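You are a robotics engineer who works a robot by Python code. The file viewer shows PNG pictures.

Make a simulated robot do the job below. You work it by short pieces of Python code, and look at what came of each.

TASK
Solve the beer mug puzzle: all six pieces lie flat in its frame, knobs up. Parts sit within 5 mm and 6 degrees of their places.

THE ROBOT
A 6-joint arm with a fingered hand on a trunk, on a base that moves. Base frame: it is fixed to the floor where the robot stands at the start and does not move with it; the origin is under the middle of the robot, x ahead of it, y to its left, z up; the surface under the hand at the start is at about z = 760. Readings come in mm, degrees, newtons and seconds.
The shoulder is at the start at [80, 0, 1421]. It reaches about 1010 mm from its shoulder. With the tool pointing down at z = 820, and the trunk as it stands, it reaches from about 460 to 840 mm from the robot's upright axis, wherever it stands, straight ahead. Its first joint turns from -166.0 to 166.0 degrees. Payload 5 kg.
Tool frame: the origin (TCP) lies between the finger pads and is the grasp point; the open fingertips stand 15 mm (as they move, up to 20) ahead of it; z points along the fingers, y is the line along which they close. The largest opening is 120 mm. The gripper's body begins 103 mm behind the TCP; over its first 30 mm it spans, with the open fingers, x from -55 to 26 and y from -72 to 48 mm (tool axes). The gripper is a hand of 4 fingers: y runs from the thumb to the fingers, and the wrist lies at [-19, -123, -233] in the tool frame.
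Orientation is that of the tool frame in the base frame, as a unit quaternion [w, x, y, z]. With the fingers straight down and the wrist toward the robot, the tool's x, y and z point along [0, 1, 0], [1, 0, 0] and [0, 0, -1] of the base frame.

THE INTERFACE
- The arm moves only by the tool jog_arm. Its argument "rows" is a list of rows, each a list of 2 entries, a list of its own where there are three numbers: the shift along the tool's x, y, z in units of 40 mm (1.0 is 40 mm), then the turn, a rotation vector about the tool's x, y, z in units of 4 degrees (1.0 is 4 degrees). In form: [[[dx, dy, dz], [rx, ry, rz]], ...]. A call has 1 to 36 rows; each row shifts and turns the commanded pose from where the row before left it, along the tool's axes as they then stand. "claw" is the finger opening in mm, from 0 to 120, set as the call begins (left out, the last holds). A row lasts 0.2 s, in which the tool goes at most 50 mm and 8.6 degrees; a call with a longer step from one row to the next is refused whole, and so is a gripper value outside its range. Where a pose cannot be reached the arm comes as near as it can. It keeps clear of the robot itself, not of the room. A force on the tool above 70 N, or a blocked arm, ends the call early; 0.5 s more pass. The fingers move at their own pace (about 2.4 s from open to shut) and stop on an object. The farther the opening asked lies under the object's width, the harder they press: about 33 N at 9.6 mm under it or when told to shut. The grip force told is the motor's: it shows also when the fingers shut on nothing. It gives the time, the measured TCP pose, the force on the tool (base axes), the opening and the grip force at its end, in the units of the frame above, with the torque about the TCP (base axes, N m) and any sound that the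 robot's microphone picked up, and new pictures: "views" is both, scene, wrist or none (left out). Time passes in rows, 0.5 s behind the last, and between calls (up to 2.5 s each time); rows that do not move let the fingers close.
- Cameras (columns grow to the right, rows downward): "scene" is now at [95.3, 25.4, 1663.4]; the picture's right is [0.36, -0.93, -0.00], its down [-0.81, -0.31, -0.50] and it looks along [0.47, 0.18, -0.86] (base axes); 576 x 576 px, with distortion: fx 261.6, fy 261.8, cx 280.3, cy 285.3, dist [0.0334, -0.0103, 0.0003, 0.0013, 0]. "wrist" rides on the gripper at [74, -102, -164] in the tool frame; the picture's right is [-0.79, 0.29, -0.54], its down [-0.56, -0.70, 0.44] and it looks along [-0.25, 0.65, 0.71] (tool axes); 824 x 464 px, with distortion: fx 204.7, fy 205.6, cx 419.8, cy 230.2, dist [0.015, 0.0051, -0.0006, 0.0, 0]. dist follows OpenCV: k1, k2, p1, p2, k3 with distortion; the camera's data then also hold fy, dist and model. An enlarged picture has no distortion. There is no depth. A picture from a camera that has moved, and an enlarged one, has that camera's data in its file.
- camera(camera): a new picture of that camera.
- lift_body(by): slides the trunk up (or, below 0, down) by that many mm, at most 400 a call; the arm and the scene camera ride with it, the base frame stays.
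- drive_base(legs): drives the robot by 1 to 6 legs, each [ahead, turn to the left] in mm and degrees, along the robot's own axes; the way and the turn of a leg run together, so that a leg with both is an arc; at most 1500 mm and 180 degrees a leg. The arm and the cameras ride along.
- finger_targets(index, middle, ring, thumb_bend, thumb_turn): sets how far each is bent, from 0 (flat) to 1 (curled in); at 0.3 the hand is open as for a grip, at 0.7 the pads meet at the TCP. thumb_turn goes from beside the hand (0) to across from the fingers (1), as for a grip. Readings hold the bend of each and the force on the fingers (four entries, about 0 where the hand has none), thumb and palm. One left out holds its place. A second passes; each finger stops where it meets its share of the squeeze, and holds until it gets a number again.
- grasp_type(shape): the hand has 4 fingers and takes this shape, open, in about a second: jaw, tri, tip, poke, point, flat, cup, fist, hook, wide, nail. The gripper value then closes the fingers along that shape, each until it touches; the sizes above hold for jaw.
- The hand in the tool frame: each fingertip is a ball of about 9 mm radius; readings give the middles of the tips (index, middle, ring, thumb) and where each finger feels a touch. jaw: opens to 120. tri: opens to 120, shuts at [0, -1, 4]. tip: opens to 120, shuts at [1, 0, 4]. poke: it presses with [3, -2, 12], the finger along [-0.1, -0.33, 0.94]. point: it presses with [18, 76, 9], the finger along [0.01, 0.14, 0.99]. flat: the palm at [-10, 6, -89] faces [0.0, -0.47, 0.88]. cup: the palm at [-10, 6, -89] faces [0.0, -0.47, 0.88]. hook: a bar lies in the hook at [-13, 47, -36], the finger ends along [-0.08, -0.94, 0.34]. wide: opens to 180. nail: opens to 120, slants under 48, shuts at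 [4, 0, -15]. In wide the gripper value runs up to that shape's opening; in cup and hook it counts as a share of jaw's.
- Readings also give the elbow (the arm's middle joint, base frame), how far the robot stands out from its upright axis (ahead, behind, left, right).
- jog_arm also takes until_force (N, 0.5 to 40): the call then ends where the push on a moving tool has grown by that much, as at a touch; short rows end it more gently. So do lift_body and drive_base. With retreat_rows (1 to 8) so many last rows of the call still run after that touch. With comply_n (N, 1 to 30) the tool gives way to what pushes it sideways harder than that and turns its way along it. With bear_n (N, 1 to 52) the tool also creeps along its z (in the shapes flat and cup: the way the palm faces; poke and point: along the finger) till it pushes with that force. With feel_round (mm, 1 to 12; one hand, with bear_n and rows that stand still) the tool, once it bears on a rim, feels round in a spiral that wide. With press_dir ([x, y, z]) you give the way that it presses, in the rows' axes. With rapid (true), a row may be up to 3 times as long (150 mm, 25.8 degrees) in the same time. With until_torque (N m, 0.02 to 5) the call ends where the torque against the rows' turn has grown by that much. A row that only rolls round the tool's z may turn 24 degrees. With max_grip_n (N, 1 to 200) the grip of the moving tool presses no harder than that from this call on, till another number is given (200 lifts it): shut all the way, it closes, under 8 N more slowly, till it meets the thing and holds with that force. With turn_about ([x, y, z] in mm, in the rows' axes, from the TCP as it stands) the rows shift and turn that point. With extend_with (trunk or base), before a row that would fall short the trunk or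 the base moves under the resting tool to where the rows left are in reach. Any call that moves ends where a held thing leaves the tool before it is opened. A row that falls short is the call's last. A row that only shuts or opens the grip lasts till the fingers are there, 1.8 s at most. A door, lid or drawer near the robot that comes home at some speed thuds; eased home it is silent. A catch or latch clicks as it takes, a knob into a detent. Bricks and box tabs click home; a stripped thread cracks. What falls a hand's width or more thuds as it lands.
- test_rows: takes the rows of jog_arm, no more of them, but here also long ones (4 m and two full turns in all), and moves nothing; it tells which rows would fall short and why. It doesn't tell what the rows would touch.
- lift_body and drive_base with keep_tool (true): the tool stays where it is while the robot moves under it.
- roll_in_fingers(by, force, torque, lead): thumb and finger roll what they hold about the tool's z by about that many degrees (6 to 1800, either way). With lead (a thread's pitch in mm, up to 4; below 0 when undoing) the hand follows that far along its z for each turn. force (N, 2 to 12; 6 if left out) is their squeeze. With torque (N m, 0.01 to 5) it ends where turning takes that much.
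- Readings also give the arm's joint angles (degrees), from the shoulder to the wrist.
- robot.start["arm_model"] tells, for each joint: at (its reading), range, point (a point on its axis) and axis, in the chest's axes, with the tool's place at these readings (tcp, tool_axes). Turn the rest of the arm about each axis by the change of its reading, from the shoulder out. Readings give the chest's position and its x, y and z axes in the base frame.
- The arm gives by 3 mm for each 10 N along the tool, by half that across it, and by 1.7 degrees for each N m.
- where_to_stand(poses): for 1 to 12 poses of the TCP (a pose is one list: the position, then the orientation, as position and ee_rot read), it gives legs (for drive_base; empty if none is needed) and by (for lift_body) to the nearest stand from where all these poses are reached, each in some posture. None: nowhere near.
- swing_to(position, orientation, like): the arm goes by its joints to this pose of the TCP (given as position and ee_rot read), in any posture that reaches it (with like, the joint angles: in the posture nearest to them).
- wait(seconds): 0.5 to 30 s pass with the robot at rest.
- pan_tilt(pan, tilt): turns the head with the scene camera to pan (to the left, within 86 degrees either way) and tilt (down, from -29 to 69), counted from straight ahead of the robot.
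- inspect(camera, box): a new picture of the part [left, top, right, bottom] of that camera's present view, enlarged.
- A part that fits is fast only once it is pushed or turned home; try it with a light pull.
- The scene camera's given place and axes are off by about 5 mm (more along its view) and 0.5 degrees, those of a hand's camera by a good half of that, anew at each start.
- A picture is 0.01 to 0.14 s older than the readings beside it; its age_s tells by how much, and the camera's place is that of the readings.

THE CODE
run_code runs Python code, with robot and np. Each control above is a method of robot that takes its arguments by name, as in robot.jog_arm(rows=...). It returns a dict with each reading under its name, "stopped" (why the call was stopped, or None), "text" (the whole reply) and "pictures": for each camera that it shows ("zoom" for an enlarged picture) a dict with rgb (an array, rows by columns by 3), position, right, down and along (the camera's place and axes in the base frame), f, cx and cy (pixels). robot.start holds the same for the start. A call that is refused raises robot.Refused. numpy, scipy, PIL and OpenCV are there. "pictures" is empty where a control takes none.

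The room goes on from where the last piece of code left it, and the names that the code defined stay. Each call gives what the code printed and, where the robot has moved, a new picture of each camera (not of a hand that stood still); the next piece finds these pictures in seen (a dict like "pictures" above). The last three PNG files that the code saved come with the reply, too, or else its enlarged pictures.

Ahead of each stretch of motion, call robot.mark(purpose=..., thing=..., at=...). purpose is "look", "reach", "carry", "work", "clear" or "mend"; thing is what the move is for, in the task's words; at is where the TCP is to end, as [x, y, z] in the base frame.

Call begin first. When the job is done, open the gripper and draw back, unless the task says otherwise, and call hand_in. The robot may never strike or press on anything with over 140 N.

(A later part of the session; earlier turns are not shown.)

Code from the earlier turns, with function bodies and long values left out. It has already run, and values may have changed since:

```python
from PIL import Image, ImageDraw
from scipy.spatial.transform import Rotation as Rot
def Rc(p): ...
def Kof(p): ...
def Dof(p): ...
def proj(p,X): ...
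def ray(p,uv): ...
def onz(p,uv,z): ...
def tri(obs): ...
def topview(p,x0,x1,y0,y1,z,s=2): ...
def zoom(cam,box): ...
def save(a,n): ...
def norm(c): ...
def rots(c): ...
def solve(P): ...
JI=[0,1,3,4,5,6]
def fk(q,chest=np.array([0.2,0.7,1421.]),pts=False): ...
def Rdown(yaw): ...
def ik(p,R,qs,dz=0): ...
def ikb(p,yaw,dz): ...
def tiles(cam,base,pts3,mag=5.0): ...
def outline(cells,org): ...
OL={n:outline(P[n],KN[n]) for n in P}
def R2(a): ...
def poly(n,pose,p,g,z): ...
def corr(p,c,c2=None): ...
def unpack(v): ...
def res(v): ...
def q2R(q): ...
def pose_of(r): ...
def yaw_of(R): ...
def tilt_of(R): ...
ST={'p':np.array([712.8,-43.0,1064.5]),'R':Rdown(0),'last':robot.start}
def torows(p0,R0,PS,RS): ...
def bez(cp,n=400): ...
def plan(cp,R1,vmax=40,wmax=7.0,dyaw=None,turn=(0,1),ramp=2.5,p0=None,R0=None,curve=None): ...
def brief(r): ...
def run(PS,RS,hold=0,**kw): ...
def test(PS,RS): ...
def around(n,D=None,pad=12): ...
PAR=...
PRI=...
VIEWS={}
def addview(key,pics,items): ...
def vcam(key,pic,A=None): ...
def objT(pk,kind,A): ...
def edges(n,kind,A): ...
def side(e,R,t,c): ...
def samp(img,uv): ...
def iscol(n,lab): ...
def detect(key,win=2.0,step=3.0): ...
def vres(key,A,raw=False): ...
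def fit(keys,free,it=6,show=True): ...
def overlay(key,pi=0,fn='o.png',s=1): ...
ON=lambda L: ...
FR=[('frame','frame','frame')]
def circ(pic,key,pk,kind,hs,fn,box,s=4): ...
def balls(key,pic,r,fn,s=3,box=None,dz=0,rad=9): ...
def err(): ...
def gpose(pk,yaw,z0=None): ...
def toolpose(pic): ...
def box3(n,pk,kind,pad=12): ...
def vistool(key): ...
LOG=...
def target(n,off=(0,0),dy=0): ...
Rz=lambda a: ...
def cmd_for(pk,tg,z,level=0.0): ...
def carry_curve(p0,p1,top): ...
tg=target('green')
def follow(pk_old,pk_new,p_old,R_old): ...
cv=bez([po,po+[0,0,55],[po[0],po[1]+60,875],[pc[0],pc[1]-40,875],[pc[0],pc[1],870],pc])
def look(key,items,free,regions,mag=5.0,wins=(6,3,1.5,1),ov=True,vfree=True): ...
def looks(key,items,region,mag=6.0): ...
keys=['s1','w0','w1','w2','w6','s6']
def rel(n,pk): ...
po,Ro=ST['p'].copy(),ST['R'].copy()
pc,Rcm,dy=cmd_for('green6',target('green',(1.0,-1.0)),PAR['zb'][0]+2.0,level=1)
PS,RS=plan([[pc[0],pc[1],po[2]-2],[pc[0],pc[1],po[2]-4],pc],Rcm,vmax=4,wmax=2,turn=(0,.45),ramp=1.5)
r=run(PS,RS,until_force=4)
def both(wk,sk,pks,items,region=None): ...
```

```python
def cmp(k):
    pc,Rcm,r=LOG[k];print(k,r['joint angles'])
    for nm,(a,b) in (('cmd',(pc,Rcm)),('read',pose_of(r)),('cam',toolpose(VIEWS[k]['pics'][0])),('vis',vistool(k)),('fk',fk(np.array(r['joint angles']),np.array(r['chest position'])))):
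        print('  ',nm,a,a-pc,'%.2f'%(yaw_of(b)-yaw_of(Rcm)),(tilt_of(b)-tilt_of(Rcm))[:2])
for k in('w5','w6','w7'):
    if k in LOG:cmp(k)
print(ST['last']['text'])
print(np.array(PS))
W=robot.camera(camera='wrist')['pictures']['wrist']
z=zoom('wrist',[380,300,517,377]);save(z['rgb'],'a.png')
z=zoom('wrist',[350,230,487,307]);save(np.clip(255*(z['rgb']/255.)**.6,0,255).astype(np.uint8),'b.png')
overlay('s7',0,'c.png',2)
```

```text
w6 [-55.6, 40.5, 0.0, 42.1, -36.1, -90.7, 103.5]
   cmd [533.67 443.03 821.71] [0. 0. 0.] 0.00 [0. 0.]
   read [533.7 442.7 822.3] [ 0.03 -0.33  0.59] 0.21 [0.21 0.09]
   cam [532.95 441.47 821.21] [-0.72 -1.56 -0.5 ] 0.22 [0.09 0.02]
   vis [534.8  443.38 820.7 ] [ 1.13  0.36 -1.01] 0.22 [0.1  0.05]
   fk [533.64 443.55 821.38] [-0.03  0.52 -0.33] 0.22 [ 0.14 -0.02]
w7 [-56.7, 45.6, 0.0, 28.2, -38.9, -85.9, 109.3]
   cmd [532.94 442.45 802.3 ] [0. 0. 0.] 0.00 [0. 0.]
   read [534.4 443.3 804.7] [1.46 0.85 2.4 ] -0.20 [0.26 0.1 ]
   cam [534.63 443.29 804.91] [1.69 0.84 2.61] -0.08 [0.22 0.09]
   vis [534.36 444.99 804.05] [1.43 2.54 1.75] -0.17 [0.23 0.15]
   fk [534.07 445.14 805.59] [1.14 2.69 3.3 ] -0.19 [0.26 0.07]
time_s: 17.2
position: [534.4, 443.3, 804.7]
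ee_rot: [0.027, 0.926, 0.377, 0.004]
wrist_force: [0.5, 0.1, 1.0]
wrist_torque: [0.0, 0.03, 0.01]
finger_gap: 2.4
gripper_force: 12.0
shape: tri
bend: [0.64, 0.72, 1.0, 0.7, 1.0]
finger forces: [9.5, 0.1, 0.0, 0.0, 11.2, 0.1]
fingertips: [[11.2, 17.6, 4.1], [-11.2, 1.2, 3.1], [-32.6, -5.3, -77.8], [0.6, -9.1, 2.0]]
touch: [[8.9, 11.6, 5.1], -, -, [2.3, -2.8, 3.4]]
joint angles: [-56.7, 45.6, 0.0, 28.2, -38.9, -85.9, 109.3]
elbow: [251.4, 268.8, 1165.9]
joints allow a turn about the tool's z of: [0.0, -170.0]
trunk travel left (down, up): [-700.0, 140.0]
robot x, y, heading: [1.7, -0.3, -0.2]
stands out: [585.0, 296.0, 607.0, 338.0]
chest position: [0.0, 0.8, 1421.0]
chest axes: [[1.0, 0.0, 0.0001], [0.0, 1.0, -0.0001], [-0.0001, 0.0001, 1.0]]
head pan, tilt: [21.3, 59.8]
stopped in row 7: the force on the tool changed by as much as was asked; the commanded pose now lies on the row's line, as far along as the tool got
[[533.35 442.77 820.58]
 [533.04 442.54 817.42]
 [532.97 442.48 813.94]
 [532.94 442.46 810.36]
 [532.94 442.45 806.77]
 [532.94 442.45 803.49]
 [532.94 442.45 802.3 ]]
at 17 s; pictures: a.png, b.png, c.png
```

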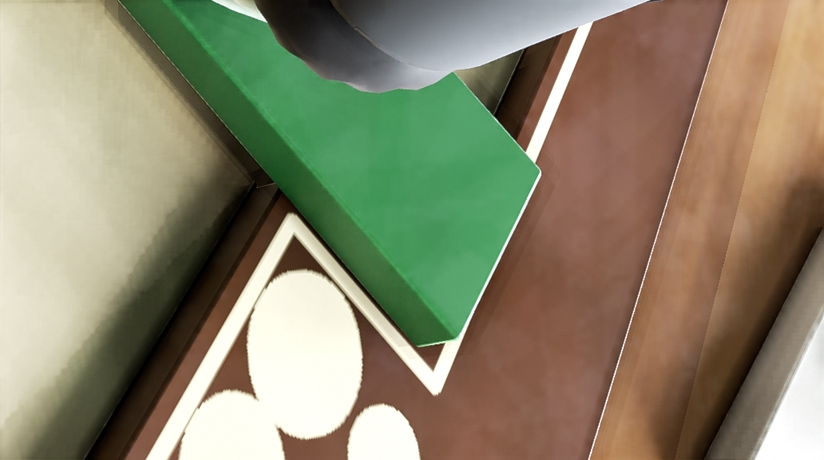

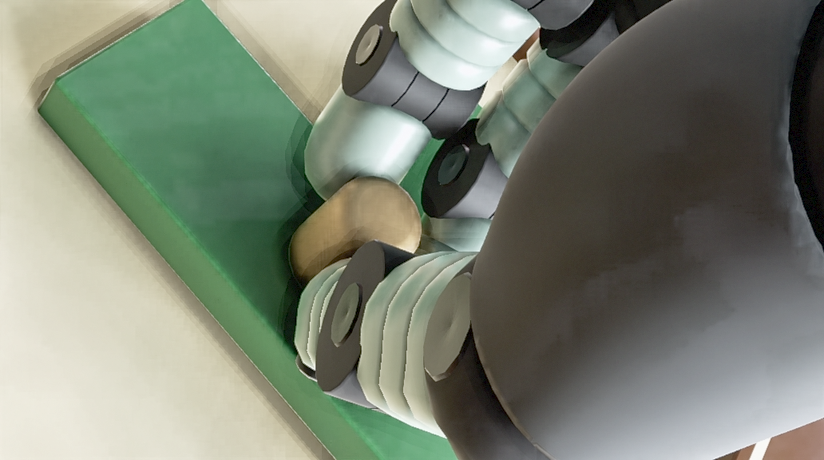

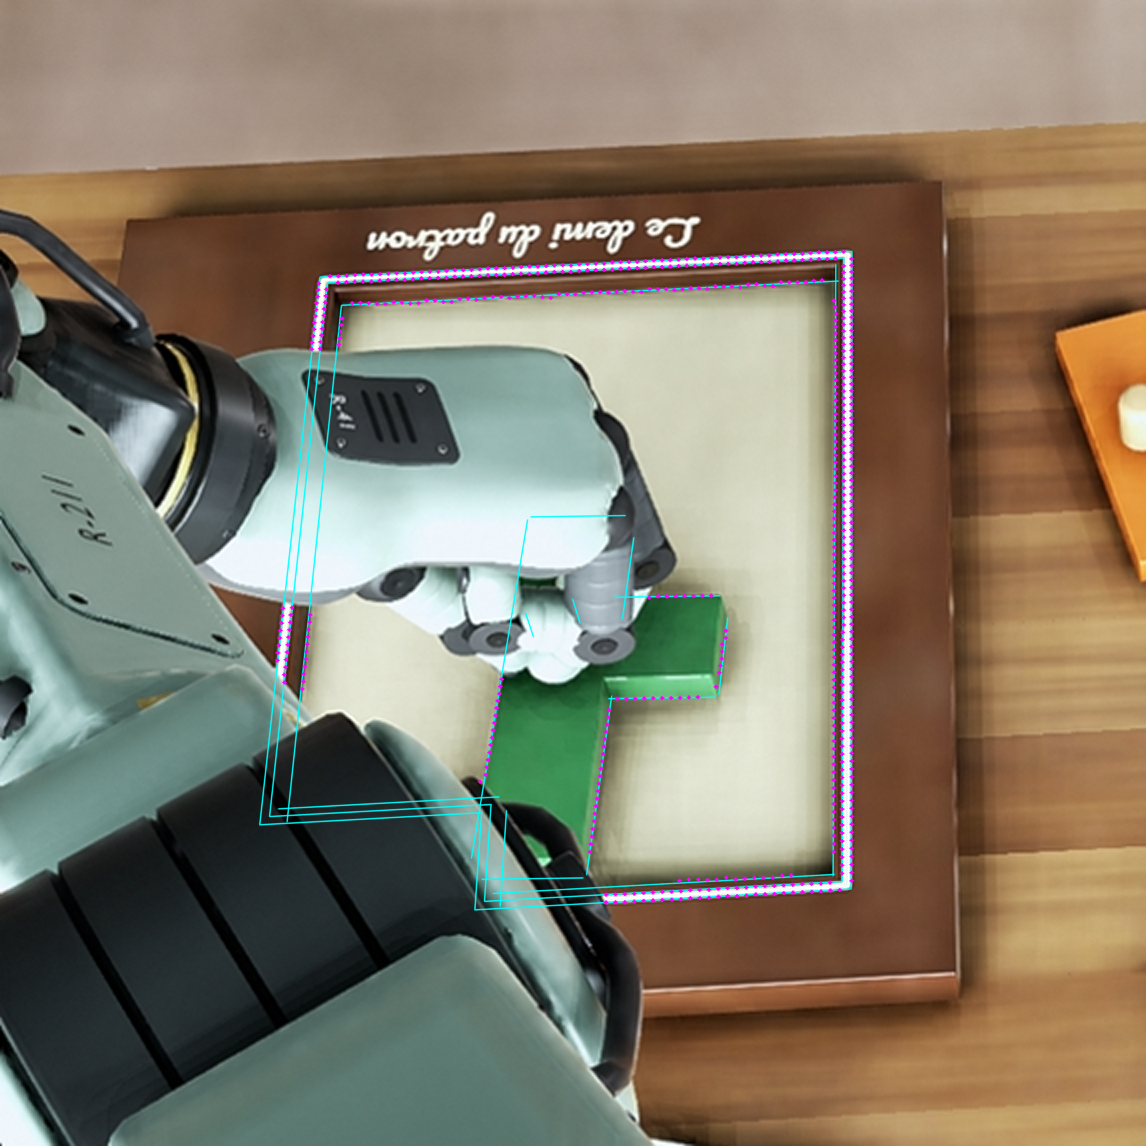

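```python
LOG['w5']=(np.array([508.68,-48.47,807.23]),Rdown(60),{'joint angles':[23.1,5.5,0,94.5,36.8,-94.0,-78.3],'chest position':[.2,.6,1421]})
prev=None
for k in('w0','w1','w2','w5','w6','w7'):
    pc,Rcm,r=LOG[k];q=np.array(r['joint angles'])
    qc,e=ik(pc,Rcm,q);qv,e=ik(*vistool(k),q)
    print(k,'read-cmd',(q-qc)[JI],'vis-cmd',(qv-qc)[JI],'dq',None if prev is None else (q-prev)[JI]);prev=q
q=np.array(LOG['w7'][2]['joint angles'])
for i in JI:
    d=np.zeros(7);d[i]=.1;print(i,fk(q+d)[0]-fk(q)[0])
```

```text
w0 read-cmd [-0.17  0.   -0.06 -0.08  0.07  0.15] vis-cmd [-0.1   0.09 -0.37  0.01  0.13  0.12] dq None
w1 read-cmd [-0.12  0.04  0.04  0.05 -0.1   0.33] vis-cmd [ 0.08  0.14 -0.25 -0.01 -0.23  0.09] dq [ 16.  -24.5  -0.3  33.3  -4.1 -67.8]
w2 read-cmd [-0.2   0.22 -0.17 -0.02 -0.09  0.36] vis-cmd [ 0.03  0.32 -0.45 -0.03 -0.12  0.17] dq [  0.2  -0.7 -11.4  -0.8   9.5  -7.5]
w5 read-cmd [-0.19  0.13 -0.11 -0.01 -0.02  0.36] vis-cmd [ 0.    0.24 -0.39 -0.09 -0.06  0.11] dq [ 0.   0.   3.3  0.1 -2.6  2. ]
w6 read-cmd [ 0.   -0.19  0.33  0.03  0.13 -0.19] vis-cmd [ 0.1   0.12 -0.36  0.05  0.44 -0.1 ] dq [-78.7  35.  -52.4 -72.9   3.3 181.8]
w7 read-cmd [ 0.05  0.46 -0.22  0.23 -0.09  0.03] vis-cmd [ 0.07  0.85 -1.29  0.24  0.42  0.36] dq [ -1.1   5.1 -13.9  -2.8   4.8   5.8]
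0 [ 0.77 -0.79  0.  ]
1 [0.59 0.9  1.08]
3 [0.34 0.52 0.53]
4 [-0.36  0.16 -0.23]
5 [ 0.2   0.41 -0.06]
6 [0.07 0.03 0.02]
at 17 s; pictures: none, as the robot has not moved
```

```python
ST['p']=vistool('w7')[0]-np.array([1.13,.36,-1.01])
po,Ro=ST['p'].copy(),ST['R'].copy()
robot.mark(purpose='mend',thing='green piece',at=[533.5,442.0,801.0])
t1=target('green',(2.5,-3.0))
pa,Ra,_=cmd_for('green7',t1,PAR['green7'][3]+3.0,level=0)
pb,Rb,_=cmd_for('green7',t1,PAR['zb'][0]+3.0,level=1)
from scipy.spatial.transform import Slerp
def seg(p0,R0,p1,R1,ts):
    sl=Slerp([0,1],Rot.from_matrix([R0,R1]));return [p0+(p1-p0)*t for t in ts],list(sl(ts).as_matrix())
A1,B1=seg(po,Ro,pa,Ra,[.15,.5,.85,1]);A1[0][2]=po[2]+2;A1[1][2]=pa[2];A1[2][2]=pa[2]
A2,B2=seg(pa,Ra,pb,Rb,[.15,.4,.65,.88,1])
r=run(A1+A2,B1+B2);print(r.get('touch'))
follow('green7','green8',po,Ro);rel('green','green8')
look('w8',[('green','green8','free')]+FR,['green8'],[[box3('green','green8','free'),box3('frame','frame','frame')]],4.0,wins=(5,3,1.5,1))
both('w8','s8',['green8'],[('green','green8','free')]+FR);rel('green','green8');cmp('w8')
```

```text
stop None t 19.4 p [534.7 438.6 802.6] yaw -42.67 tilt [ 0.06 -5.86] | cmd [533.92 440.17 802.78] -42.55
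  F [0.8, 0.0, -0.9] T [0.0, 0.04, -0.02] gap 1.7 grip 11.9 ff [8.8, 0.0, 0.1, 0.0, 10.3, 0.0]
  tips [[11.2, 17.6, 4.1], [-11.2, 1.2, 3.1], [-32.6, -5.3, -77.8], [0.7, -9.9, 2.9]] q [-57.1, 36.6, 0.0, 44.0, -41.4, -86.1, 105.9] chest [0.0, 0.8, 1421.0] base [1.7, -0.3, -0.2]
[[8.9, 11.9, 4.9], None, None, [2.0, -3.0, 4.5]]
green off up 2.50 left -3.00 yaw 0.00 h 3.00 tilt [-0. -0.] corners h 3.0..3.0
green8 [544.05 437.05 -65.31 771.04  -0.24  -1.49] +- [0.28 0.27 0.45 0.45 0.7  0.54]
v_w8 [-0.45  0.35 -1.83  0.09  0.09  0.02] +- [0.21 0.27 0.08 0.05 0.05 0.03]
w8 665 mad 0.05
tool seen [535.17 438.91 801.77] -42.57 [ 0.1  -5.86] seen-cmd [ 1.25 -1.26 -1.01]
green8 [543.85 437.62 -65.15 771.81   0.22  -1.59] +- [0.17 0.17 0.2  0.25 0.57 0.28]
v_s8 [ 0.8  -0.17  0.04  0.   -0.04 -0.01] +- [1.11 1.03 0.82 0.05 0.06 0.05]
v_w8 [-0.49  0.22 -1.87  0.07  0.09  0.02] +- [0.2  0.25 0.07 0.05 0.04 0.03]
s8 679 mad 0.12
w8 662 mad 0.06
green off up 2.03 left -4.49 yaw -0.08 h 2.98 tilt [ 0.22 -1.59] corners h 0.4..4.6
w8 [-57.1, 36.6, 0.0, 44.0, -41.4, -86.1, 105.9]
   cmd [533.92 440.17 802.78] [0. 0. 0.] 0.00 [0. 0.]
   read [534.7 438.6 802.6] [ 0.78 -1.57 -0.18] -0.11 [0.06 0.2 ]
   cam [534.48 436.24 801.69] [ 0.56 -3.93 -1.09] -0.01 [0.05 0.24]
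   vis [535.19 438.95 801.83] [ 1.27 -1.22 -0.95] -0.03 [0.09 0.22]
   fk [534.7  438.77 802.48] [ 0.78 -1.4  -0.3 ] -0.01 [0.08 0.14]
at 19 s; pictures: scene, wrist, ov0.png
```

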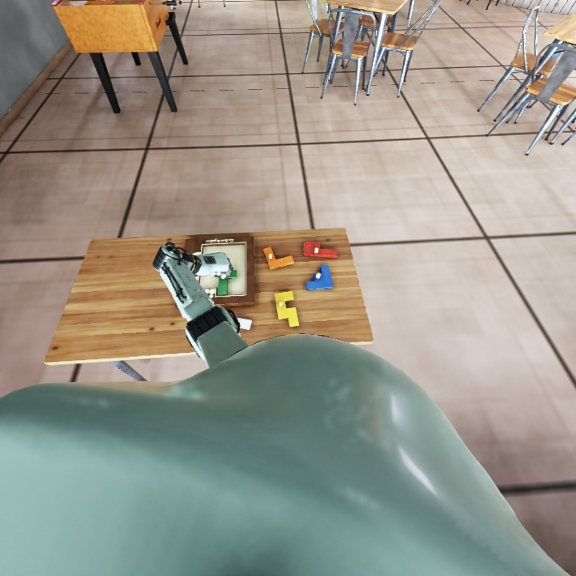

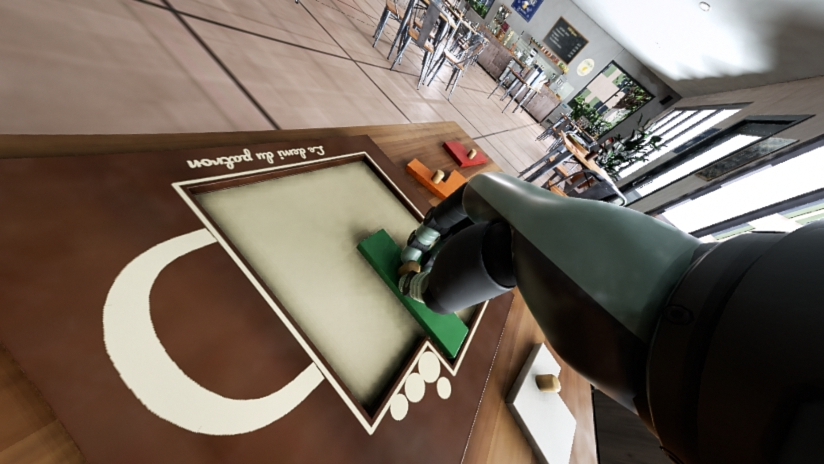

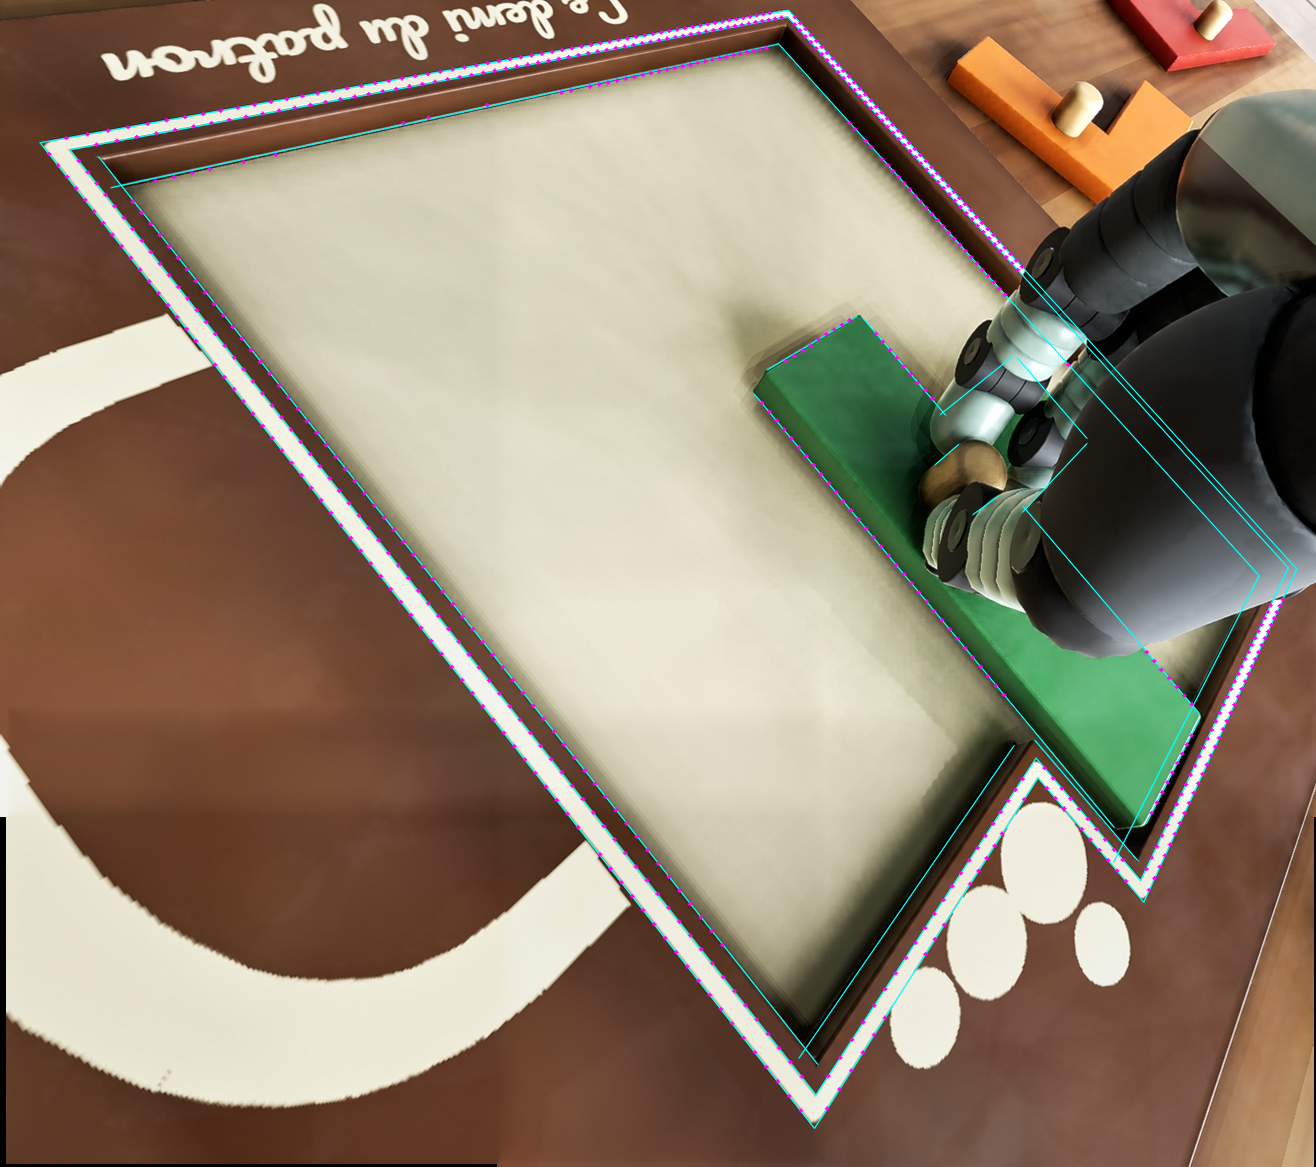

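```python
po,Ro=ST['p'].copy(),ST['R'].copy()
robot.mark(purpose='carry',thing='green piece',at=[531,443,800.0])
pb,Rb,_=cmd_for('green8',target('green',(0,0)),PAR['zb'][0]+0.0,level=.6)
A,B=seg(po,Ro,pb,Rb,[.25,.65,.95,1,1])
for a,t in zip(A,[0,.15,.45,.85,1]):a[2]=po[2]+(pb[2]-po[2])*t
r=run(A,B);print(r.get('touch'))
follow('green8','green9',po,Ro);rel('green','green9')
look('w9',[('green','green9','free')]+FR,['green9'],[[box3('green','green9','free'),box3('frame','frame','frame')]],4.0,wins=(3,1.5,1))
both('w9','s9',['green9'],[('green','green9','free')]+FR);rel('green','green9');cmp('w9')
```

```text
stop None t 20.6 p [530.2 442.1 799.6] yaw -42.54 tilt [-0.12 -5.44] | cmd [530.7  443.44 799.95] -42.42
  F [1.0, -0.1, 1.9] T [-0.03, 0.01, -0.01] gap 1.8 grip 11.8 ff [10.0, 0.0, 0.0, 0.0, 10.5, 0.0]
  tips [[11.2, 17.6, 4.1], [-11.2, 1.2, 3.1], [-32.6, -5.3, -77.8], [1.5, -9.3, 2.9]] q [-57.5, 37.5, 0.0, 42.2, -41.1, -85.9, 106.5] chest [0.2, 0.8, 1421.0] base [1.7, -0.3, -0.2]
[[8.0, 12.0, 5.7], None, None, [2.0, -2.3, 3.7]]
green off up 0.00 left 0.00 yaw -0.00 h 0.00 tilt [ 0.09 -0.63] corners h -1.0..0.6
green9 [540.28 440.24 -64.26 768.71  -0.93  -0.24] +- [0.27 0.27 0.44 0.44 0.72 0.52]
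v_w9 [ 0.01  0.39 -1.23  0.02  0.07 -0.03] +- [0.2  0.26 0.08 0.05 0.05 0.03]
w9 663 mad 0.05
tool seen [531.83 442.59 799.37] -42.56 [-0.1  -5.39] seen-cmd [ 1.13 -0.85 -0.58]
green9 [540.09 440.84 -64.17 769.45  -0.37  -0.22] +- [0.16 0.17 0.19 0.25 0.56 0.27]
v_s9 [ 0.86 -0.12  0.19  0.   -0.04 -0.01] +- [1.11 1.03 0.82 0.05 0.06 0.05]
v_w9 [-0.06  0.21 -1.29 -0.01  0.08 -0.04] +- [0.2  0.25 0.07 0.05 0.04 0.03]
s9 667 mad 0.12
w9 667 mad 0.06
green off up -0.02 left 0.02 yaw 0.91 h 0.62 tilt [-0.37 -0.22] corners h 0.4..1.0
w9 [-57.5, 37.5, 0.0, 42.2, -41.1, -85.9, 106.5]
   cmd [530.7  443.44 799.95] [0. 0. 0.] 0.00 [0. 0.]
   read [530.2 442.1 799.6] [-0.5  -1.34 -0.35] -0.12 [ 0.   -0.33]
   cam [531.34 440.6  799.59] [ 0.64 -2.84 -0.37] -0.14 [-0.05 -0.33]
   vis [531.85 442.65 799.45] [ 1.15 -0.79 -0.51] -0.15 [ 0.01 -0.25]
   fk [531.47 443.26 800.88] [ 0.77 -0.19  0.93] -0.09 [ 0.06 -0.38]
at 21 s; pictures: scene, wrist, ov0.png
```

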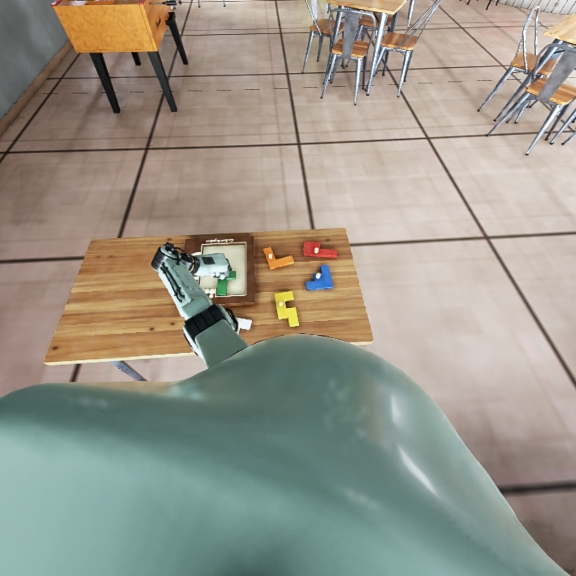

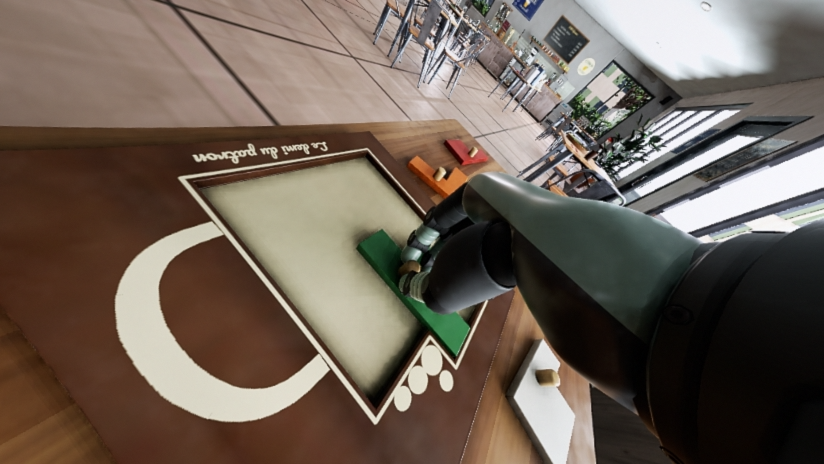

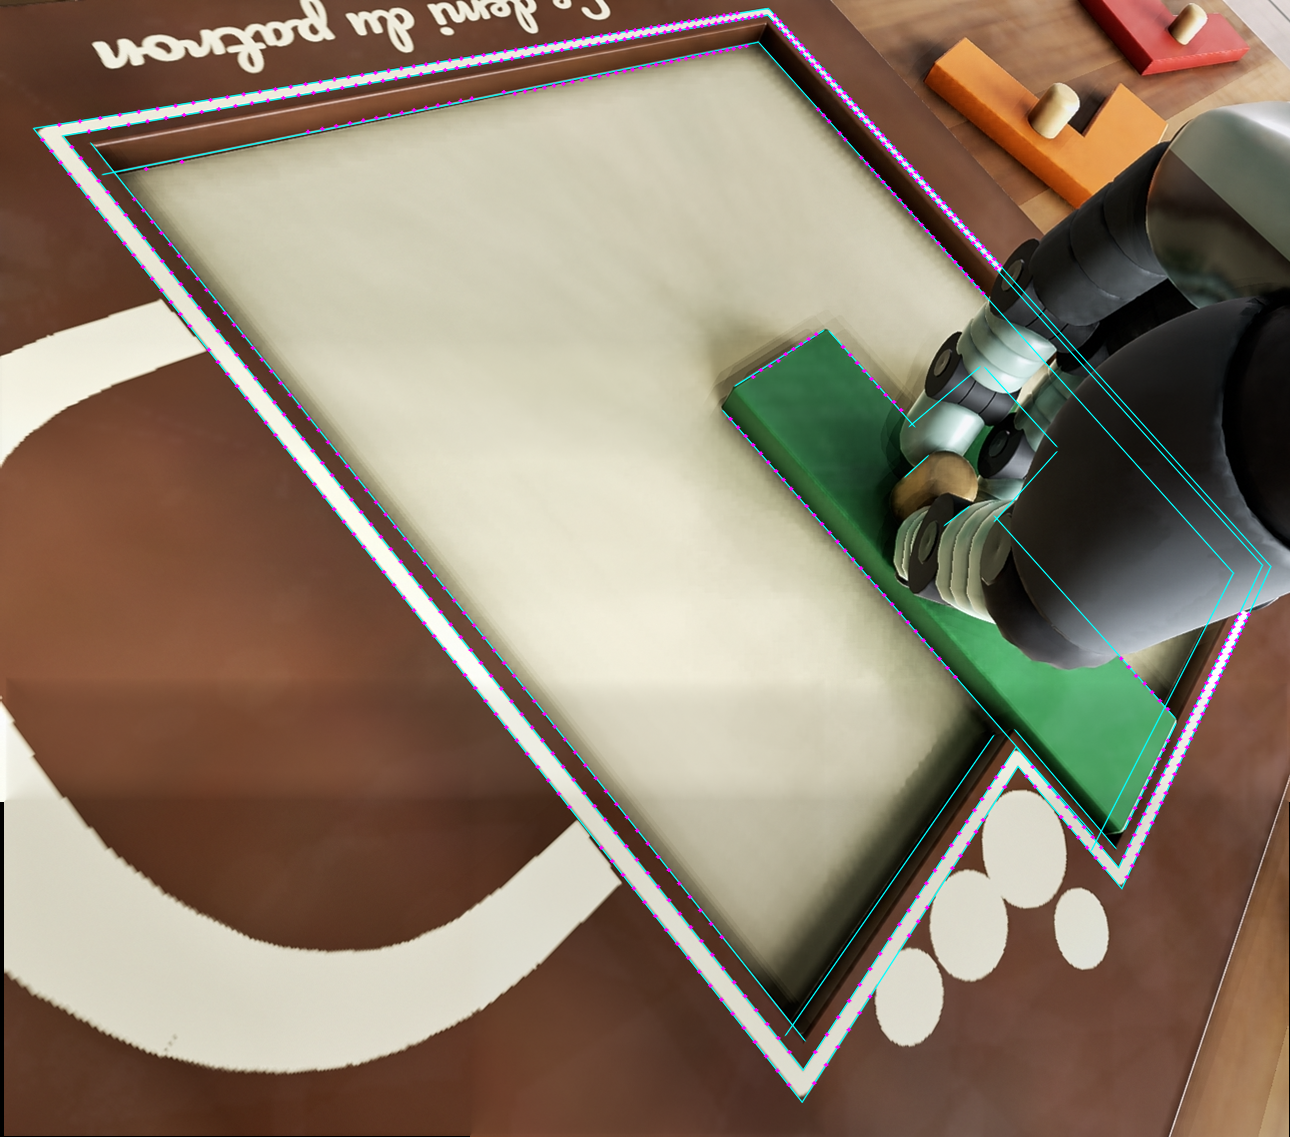

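```python
po,Ro=ST['p'].copy(),ST['R'].copy()
pb,Rb,dy=cmd_for('green9',target('green',(0,0)),PAR['green9'][3],level=0)
A,B=seg(po,Ro,pb,Rb,[.4,.8,1])
r=run(A,B,hold=2,max_grip_n=3);print(r.get('touch'))
follow('green9','green10',po,Ro)
look('w10',[('green','green10','free')]+FR,['green10'],[[box3('green','green10','free'),box3('frame','frame','frame')]],4.0,wins=(3,1.5,1),ov=False)
both('w10','s10',['green10'],[('green','green10','free')]+FR);rel('green','green10')
```

```text
stop None t 22.0 p [530.  442.  799.7] yaw -43.05 tilt [-0.14 -5.43] | cmd [530.77 443.58 799.95] -43.33
  F [0.0, -0.1, 0.4] T [0.02, 0.0, 0.05] gap 1.2 grip 3.0 ff [3.9, 0.0, 0.0, 0.1, 4.5, 0.0]
  tips [[11.6, 17.9, 4.4], [-11.2, 3.5, 3.8], [-33.6, -7.4, -73.6], [0.7, -10.3, 4.0]] q [-57.5, 37.8, 0.0, 41.7, -41.0, -86.1, 107.1] chest [0.1, 0.7, 1421.0] base [1.7, -0.3, -0.2]
[[9.2, 12.0, 5.1], None, None, [1.6, -4.6, 5.3]]
green10 [540.13 440.49 -64.38 768.62  -0.42   0.21] +- [0.27 0.26 0.44 0.43 0.7  0.52]
v_w10 [-0.81  0.68 -0.08  0.01  0.12 -0.08] +- [0.21 0.26 0.08 0.05 0.05 0.03]
w10 650 mad 0.05
tool seen [531.49 442.5  799.5 ] -43.04 [-0.14 -5.39] seen-cmd [ 0.71 -1.09 -0.46]
green10 [539.9  441.03 -64.16 769.33   0.18   0.11] +- [0.16 0.18 0.2  0.26 0.56 0.26]
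v_s10 [ 0.81 -0.07  0.14  0.01 -0.03 -0.  ] +- [1.11 1.03 0.82 0.05 0.06 0.05]
v_w10 [-0.87  0.58 -0.12 -0.01  0.13 -0.09] +- [0.2  0.25 0.08 0.05 0.04 0.03]
s10 668 mad 0.11
w10 649 mad 0.05
green off up -0.12 left 0.27 yaw 0.92 h 0.49 tilt [0.18 0.11] corners h 0.3..0.6
at 22 s; pictures: scene, wrist, 137_zoom.png, 138_zoom.png, 140_zoom.png
```

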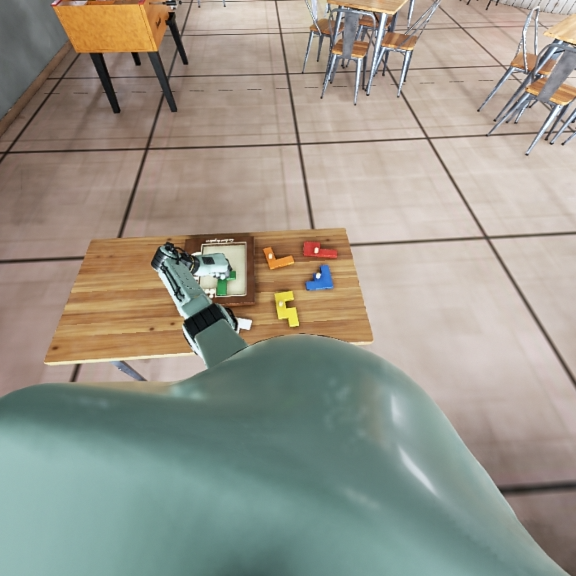

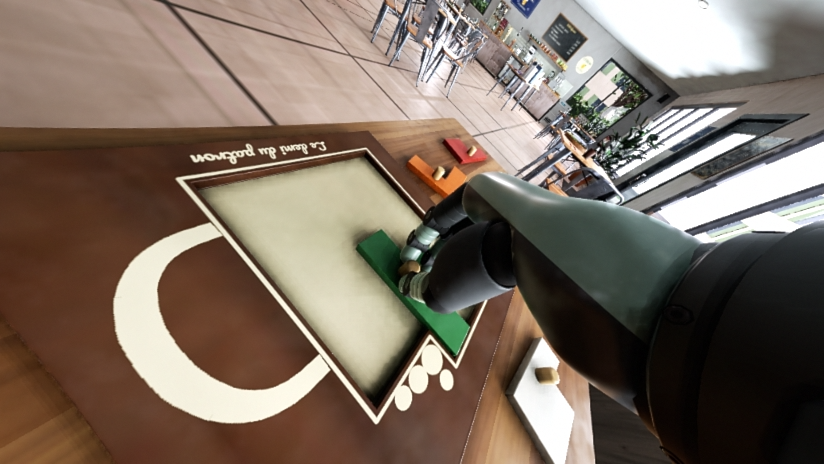

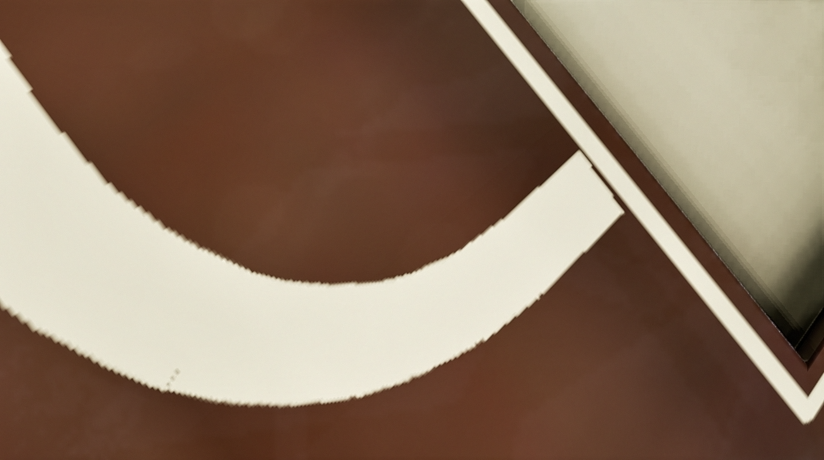

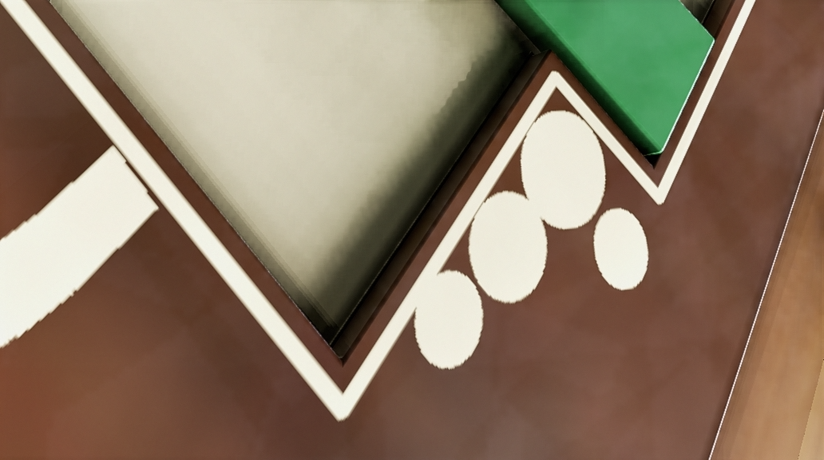

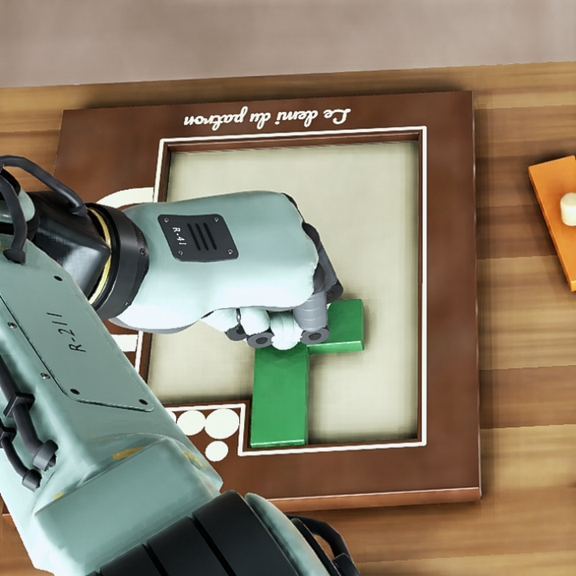

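```python
def measure(n,tag,prev=None,others=(),wins=(3,1.5,1),ov=False,scene=True,mag=4.0,p_old=None,R_old=None):
    pk=n+tag
    if prev is not None: follow(prev,pk,p_old,R_old)
    items=[(n,pk,'free')]+FR+[(m,m+'_in','in') for m in others]
    look('w'+pk,items,[pk],[[box3(n,pk,'free'),box3('frame','frame','frame')]],mag,wins=wins,ov=ov)
    if scene: both('w'+pk,'s'+pk,[pk],items)
    rel(n,pk)
    if not ov:
        overlay('w'+pk,0,'ov0.png')
    return pk
po,Ro=ST['p'].copy(),ST['R'].copy()
pb,Rb,dy=cmd_for('green10',target('green',(0,0),-0.5),PAR['green10'][3],level=0)
A,B=seg(po,Ro,pb,Rb,[.4,.8,1])
r=run(A,B);print(r.get('touch'))
measure('green','11','green10',p_old=po,R_old=Ro)
```

```text
stop None t 22.7 p [530.5 442.3 799.5] yaw -44.67 tilt [-0.44 -4.9 ] | cmd [531.06 443.61 799.95] -44.75
  F [-0.9, -2.1, 2.3] T [-0.01, 0.05, 0.02] gap 1.3 grip 2.5 ff [3.5, 0.0, 0.1, 0.1, 6.1, 0.0]
  tips [[11.6, 17.9, 4.4], [-11.2, 3.5, 3.8], [-33.5, -7.8, -72.9], [0.7, -10.3, 4.0]] q [-57.4, 39.4, 0.0, 38.8, -40.5, -86.2, 108.7] chest [-0.2, 0.7, 1421.0] base [1.7, -0.3, -0.2]
[[8.1, 12.2, 5.1], None, None, [1.0, -7.0, 7.8]]
green11 [540.22 440.83 -64.66 768.28   0.03   0.85] +- [0.25 0.27 0.42 0.45 0.7  0.46]
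v_wgreen11 [ 0.3   0.73  0.16  0.11  0.06 -0.1 ] +- [0.21 0.28 0.08 0.05 0.05 0.04]
wgreen11 652 mad 0.05
tool seen [532.08 442.92 799.26] -44.56 [-0.37 -4.93] seen-cmd [ 1.03 -0.69 -0.7 ]
green11 [539.75 441.58 -64.03 769.4    1.07   0.38] +- [0.17 0.18 0.2  0.27 0.56 0.25]
v_sgreen11 [ 0.73 -0.15  0.05  0.   -0.03 -0.  ] +- [1.11 1.03 0.82 0.05 0.06 0.05]
v_wgreen11 [ 0.26  0.61  0.12  0.09  0.06 -0.1 ] +- [0.21 0.26 0.08 0.05 0.05 0.04]
sgreen11 665 mad 0.10
wgreen11 650 mad 0.05
green off up -0.02 left 0.83 yaw 1.05 h 0.56 tilt [1.07 0.38] corners h -0.5..1.0
at 23 s; pictures: scene, wrist, ov0.png
```

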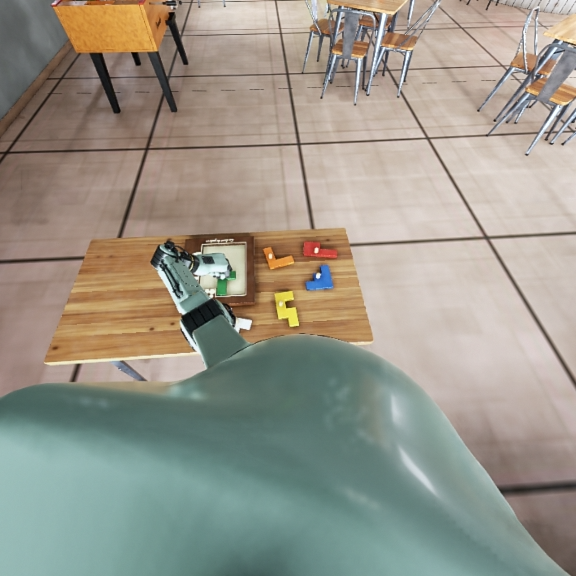

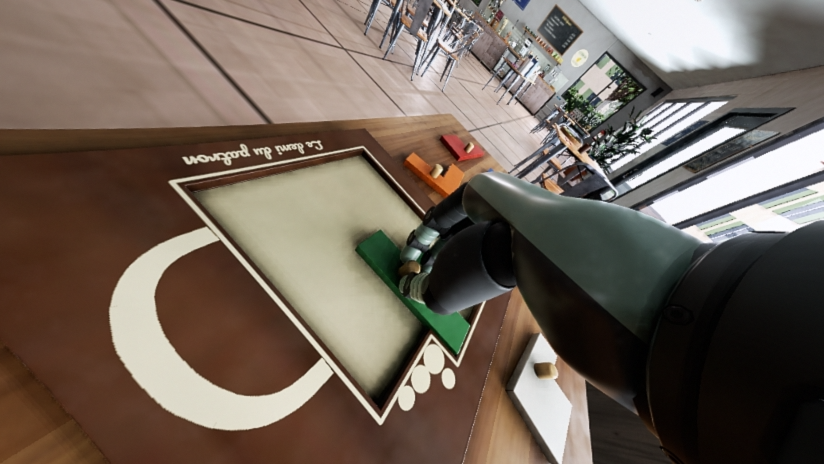

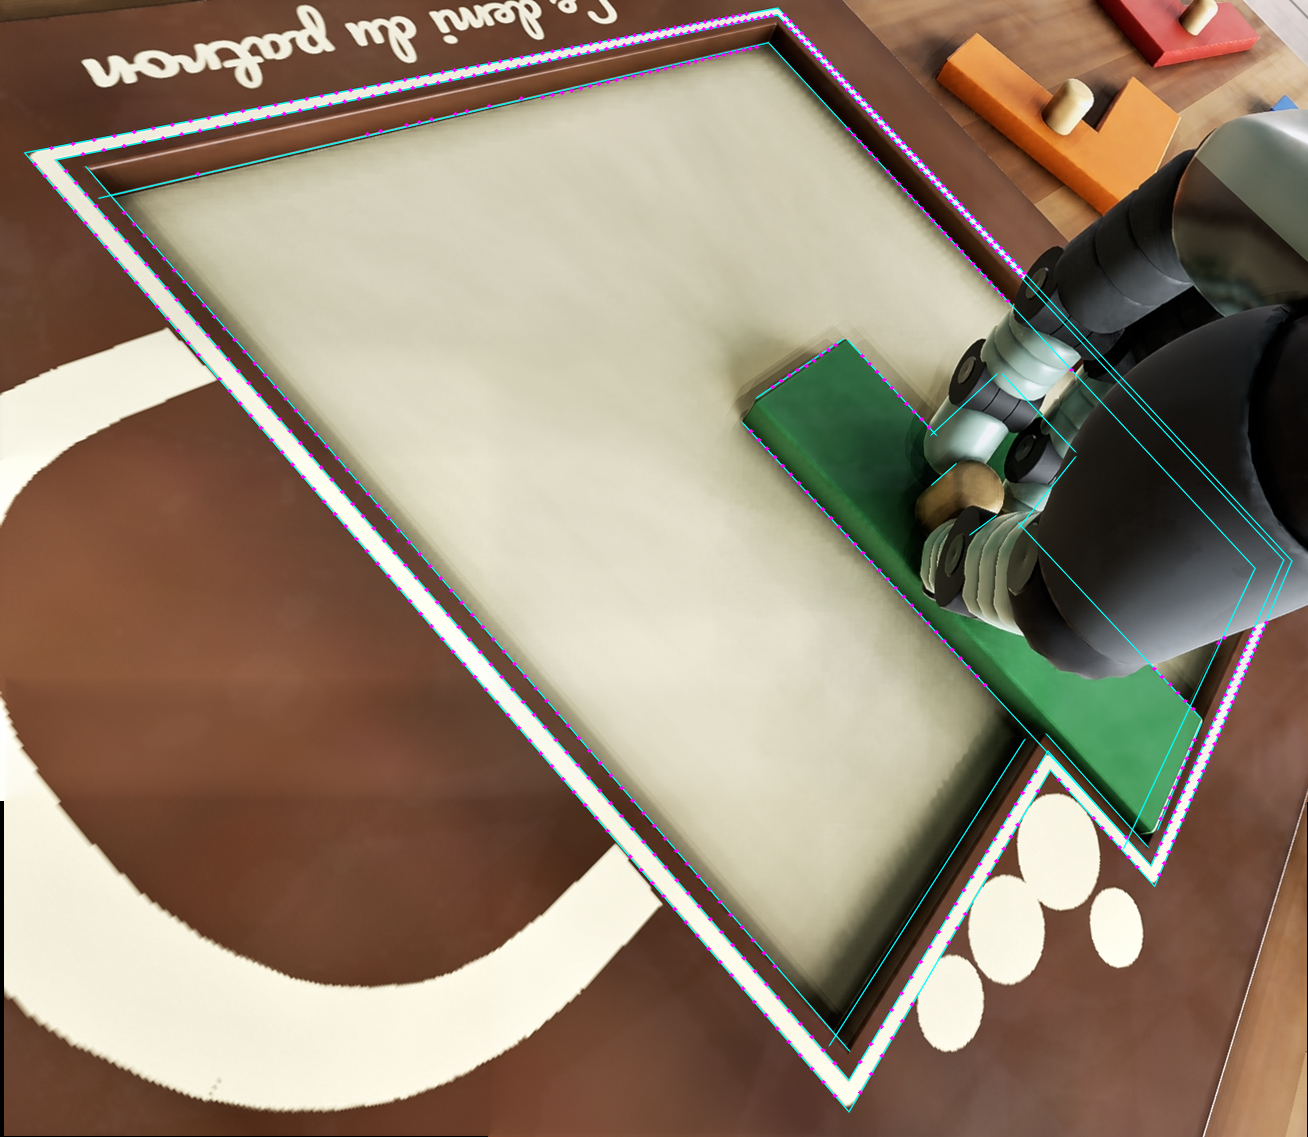

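```python
def flatfit(n,keys,pk_in=None,show=True,init=None):
    """refit the pictures with the piece lying flat on the frame's floor"""
    pk=pk_in or n+'_in';out=[]
    if init is not None: PAR[pk]=np.array(init[:3],float)
    ks=[]
    for k in keys:
        V=VIEWS[k];k2=k+'f'
        VIEWS[k2]=dict(V,items=[(n,pk,'in') if it[0]==n else it for it in V['items']],obs=[],openb=(pk,))
        PAR['v_'+k2]=PAR['v_'+k].copy();PRI['v_'+k2]=PRI['v_'+k];ks.append(k2)
    for win in(1.5,1):
        for k in ks:detect(k,win)
        fit(ks,[pk]+['v_'+k for k in ks],show=False)
    rel(n,pk)
    if show:
        for k in ks:print('   ',k,[(o['id'],len(r),round(float(np.median(r)),2)) for o,r in zip(VIEWS[k]['obs'],vres(k,PAR,True)) if o['n']==n])
for ks in(['wgreen11'],['sgreen11'],['wgreen11','sgreen11'],['w10'],['s10'],['w9'],['s9']):flatfit('green',ks,init=PAR['green11'])
```

```text
green off up -0.10 left 0.29 yaw 0.98
    wgreen11f [(('t', 1), 10, -0.1), (('t', 2), 9, -0.05), (('t', 4), 9, 0.01), (('t', 5), 6, 0.0), (('b', 3), 30, -0.09)]
green off up -0.32 left 1.27 yaw 1.20
    sgreen11f [(('t', 0), 6, -0.17), (('t', 3), 23, -0.42), (('b', 5), 15, -0.9), (('b', 6), 10, -0.08), (('b', 7), 8, -0.04)]
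green off up -0.09 left 0.41 yaw 0.90
    wgreen11f [(('t', 1), 10, -0.07), (('t', 2), 9, -0.07), (('t', 4), 9, 0.01), (('t', 5), 6, 0.13), (('b', 3), 30, -0.15)]
    sgreen11f [(('t', 0), 6, -0.07), (('t', 3), 23, 0.05), (('b', 5), 10, -0.98), (('b', 6), 10, -0.07), (('b', 7), 8, -0.81)]
green off up -0.25 left -0.14 yaw 0.99
    w10f [(('t', 1), 9, -0.04), (('t', 2), 9, 0.02), (('t', 4), 9, -0.0), (('t', 5), 7, 0.06), (('b', 3), 30, -0.02)]
green off up -0.11 left 0.90 yaw 1.21
    s10f [(('t', 0), 6, -0.13), (('t', 3), 23, -0.24), (('b', 5), 7, -1.03), (('b', 6), 10, -0.09), (('b', 7), 8, -0.1)]
green off up -0.11 left -0.43 yaw 0.97
    w9f [(('t', 1), 9, 0.02), (('t', 2), 9, 0.02), (('t', 4), 9, 0.01), (('t', 5), 7, 0.1), (('b', 3), 30, 0.04)]
green off up 0.37 left 0.65 yaw 1.15
    s9f [(('t', 0), 7, -0.12), (('t', 3), 23, -0.15), (('b', 5), 5, -0.1), (('b', 6), 10, -0.04), (('b', 7), 8, -0.09)]
at 23 s; pictures: none, as the robot has not moved
```

```python
_detect=detect
def detect(key,win=2.0,step=3.0):
    _detect(key,win,step);V=VIEWS[key];keep=[]
    for o in V['obs']:
        if o['id'][0]=='b':
            cp=vcam(key,V['pics'][o['pi']]);R,t=objT(o['pk'],o['kind'],PAR);E={e[0]:e for e in edges(o['n'],o['kind'],PAR)}
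            eb,et=E[o['id']],E[('t',o['id'][1])]
            u=proj(cp,np.array([eb[1],eb[2],(et[1]+et[2])/2])@R.T+t);d=(u[1]-u[0])/np.linalg.norm(u[1]-u[0])
            if abs(d[0]*(u[2]-u[0])[1]-d[1]*(u[2]-u[0])[0])<4.5: continue
        keep.append(o)
    V['obs']=keep
po,Ro=ST['p'].copy(),ST['R'].copy()
d=np.r_[R2(PAR['frame'][2])@[0,-.3],1.2]
A,B=seg(po,Ro,po+d,Ro,[.6,1])
r=run(A,B);print(r.get('touch'))
measure('green','12','green11',p_old=po,R_old=Ro);flatfit('green',['wgreen12'],init=PAR['green12'])
```

```text
stop None t 23.2 p [530.3 442.2 799.6] yaw -44.67 tilt [-0.44 -4.9 ] | cmd [531.19 443.34 801.15] -44.75
  F [-0.1, 0.3, 0.2] T [0.01, 0.0, 0.05] gap 1.3 grip 3.6 ff [3.6, 0.1, 0.0, 0.0, 4.5, 0.0]
  tips [[11.6, 17.9, 4.4], [-11.2, 3.5, 3.8], [-33.5, -7.8, -72.9], [0.7, -10.3, 4.0]] q [-57.4, 39.2, 0.0, 39.0, -40.5, -86.4, 108.6] chest [0.1, 0.9, 1421.0] base [1.7, -0.3, -0.2]
[[9.2, 12.2, 5.4], None, None, [2.4, -5.6, 6.0]]
green12 [540.04 440.76 -64.5  768.39  -0.03   0.57] +- [0.26 0.28 0.42 0.46 0.7  0.48]
v_wgreen12 [ 0.37  0.63  0.15  0.09  0.06 -0.08] +- [0.22 0.28 0.08 0.05 0.05 0.04]
wgreen12 641 mad 0.05
tool seen [531.96 442.79 799.4 ] -44.56 [-0.39 -4.9 ] seen-cmd [ 0.77 -0.55 -1.75]
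green12 [540.03 441.01 -64.44 768.71  -0.09   0.46] +- [0.19 0.21 0.26 0.31 0.62 0.28]
v_sgreen12 [ 0.73  0.15  0.4   0.01 -0.04  0.02] +- [1.11 1.04 0.83 0.05 0.06 0.05]
v_wgreen12 [ 0.32  0.52  0.12  0.07  0.07 -0.1 ] +- [0.21 0.26 0.08 0.05 0.05 0.04]
sgreen12 652 mad 0.11
wgreen12 641 mad 0.06
green off up -0.01 left 0.20 yaw 0.63 h -0.13 tilt [-0.09  0.46] corners h -0.6..0.6
green off up -0.25 left 0.24 yaw 0.98
    wgreen12f [(('t', 1), 10, -0.11), (('t', 2), 9, -0.05), (('t', 4), 9, -0.01), (('t', 5), 6, 0.0), (('b', 3), 30, -0.09)]
at 23 s; pictures: scene, wrist, ov0.png
```

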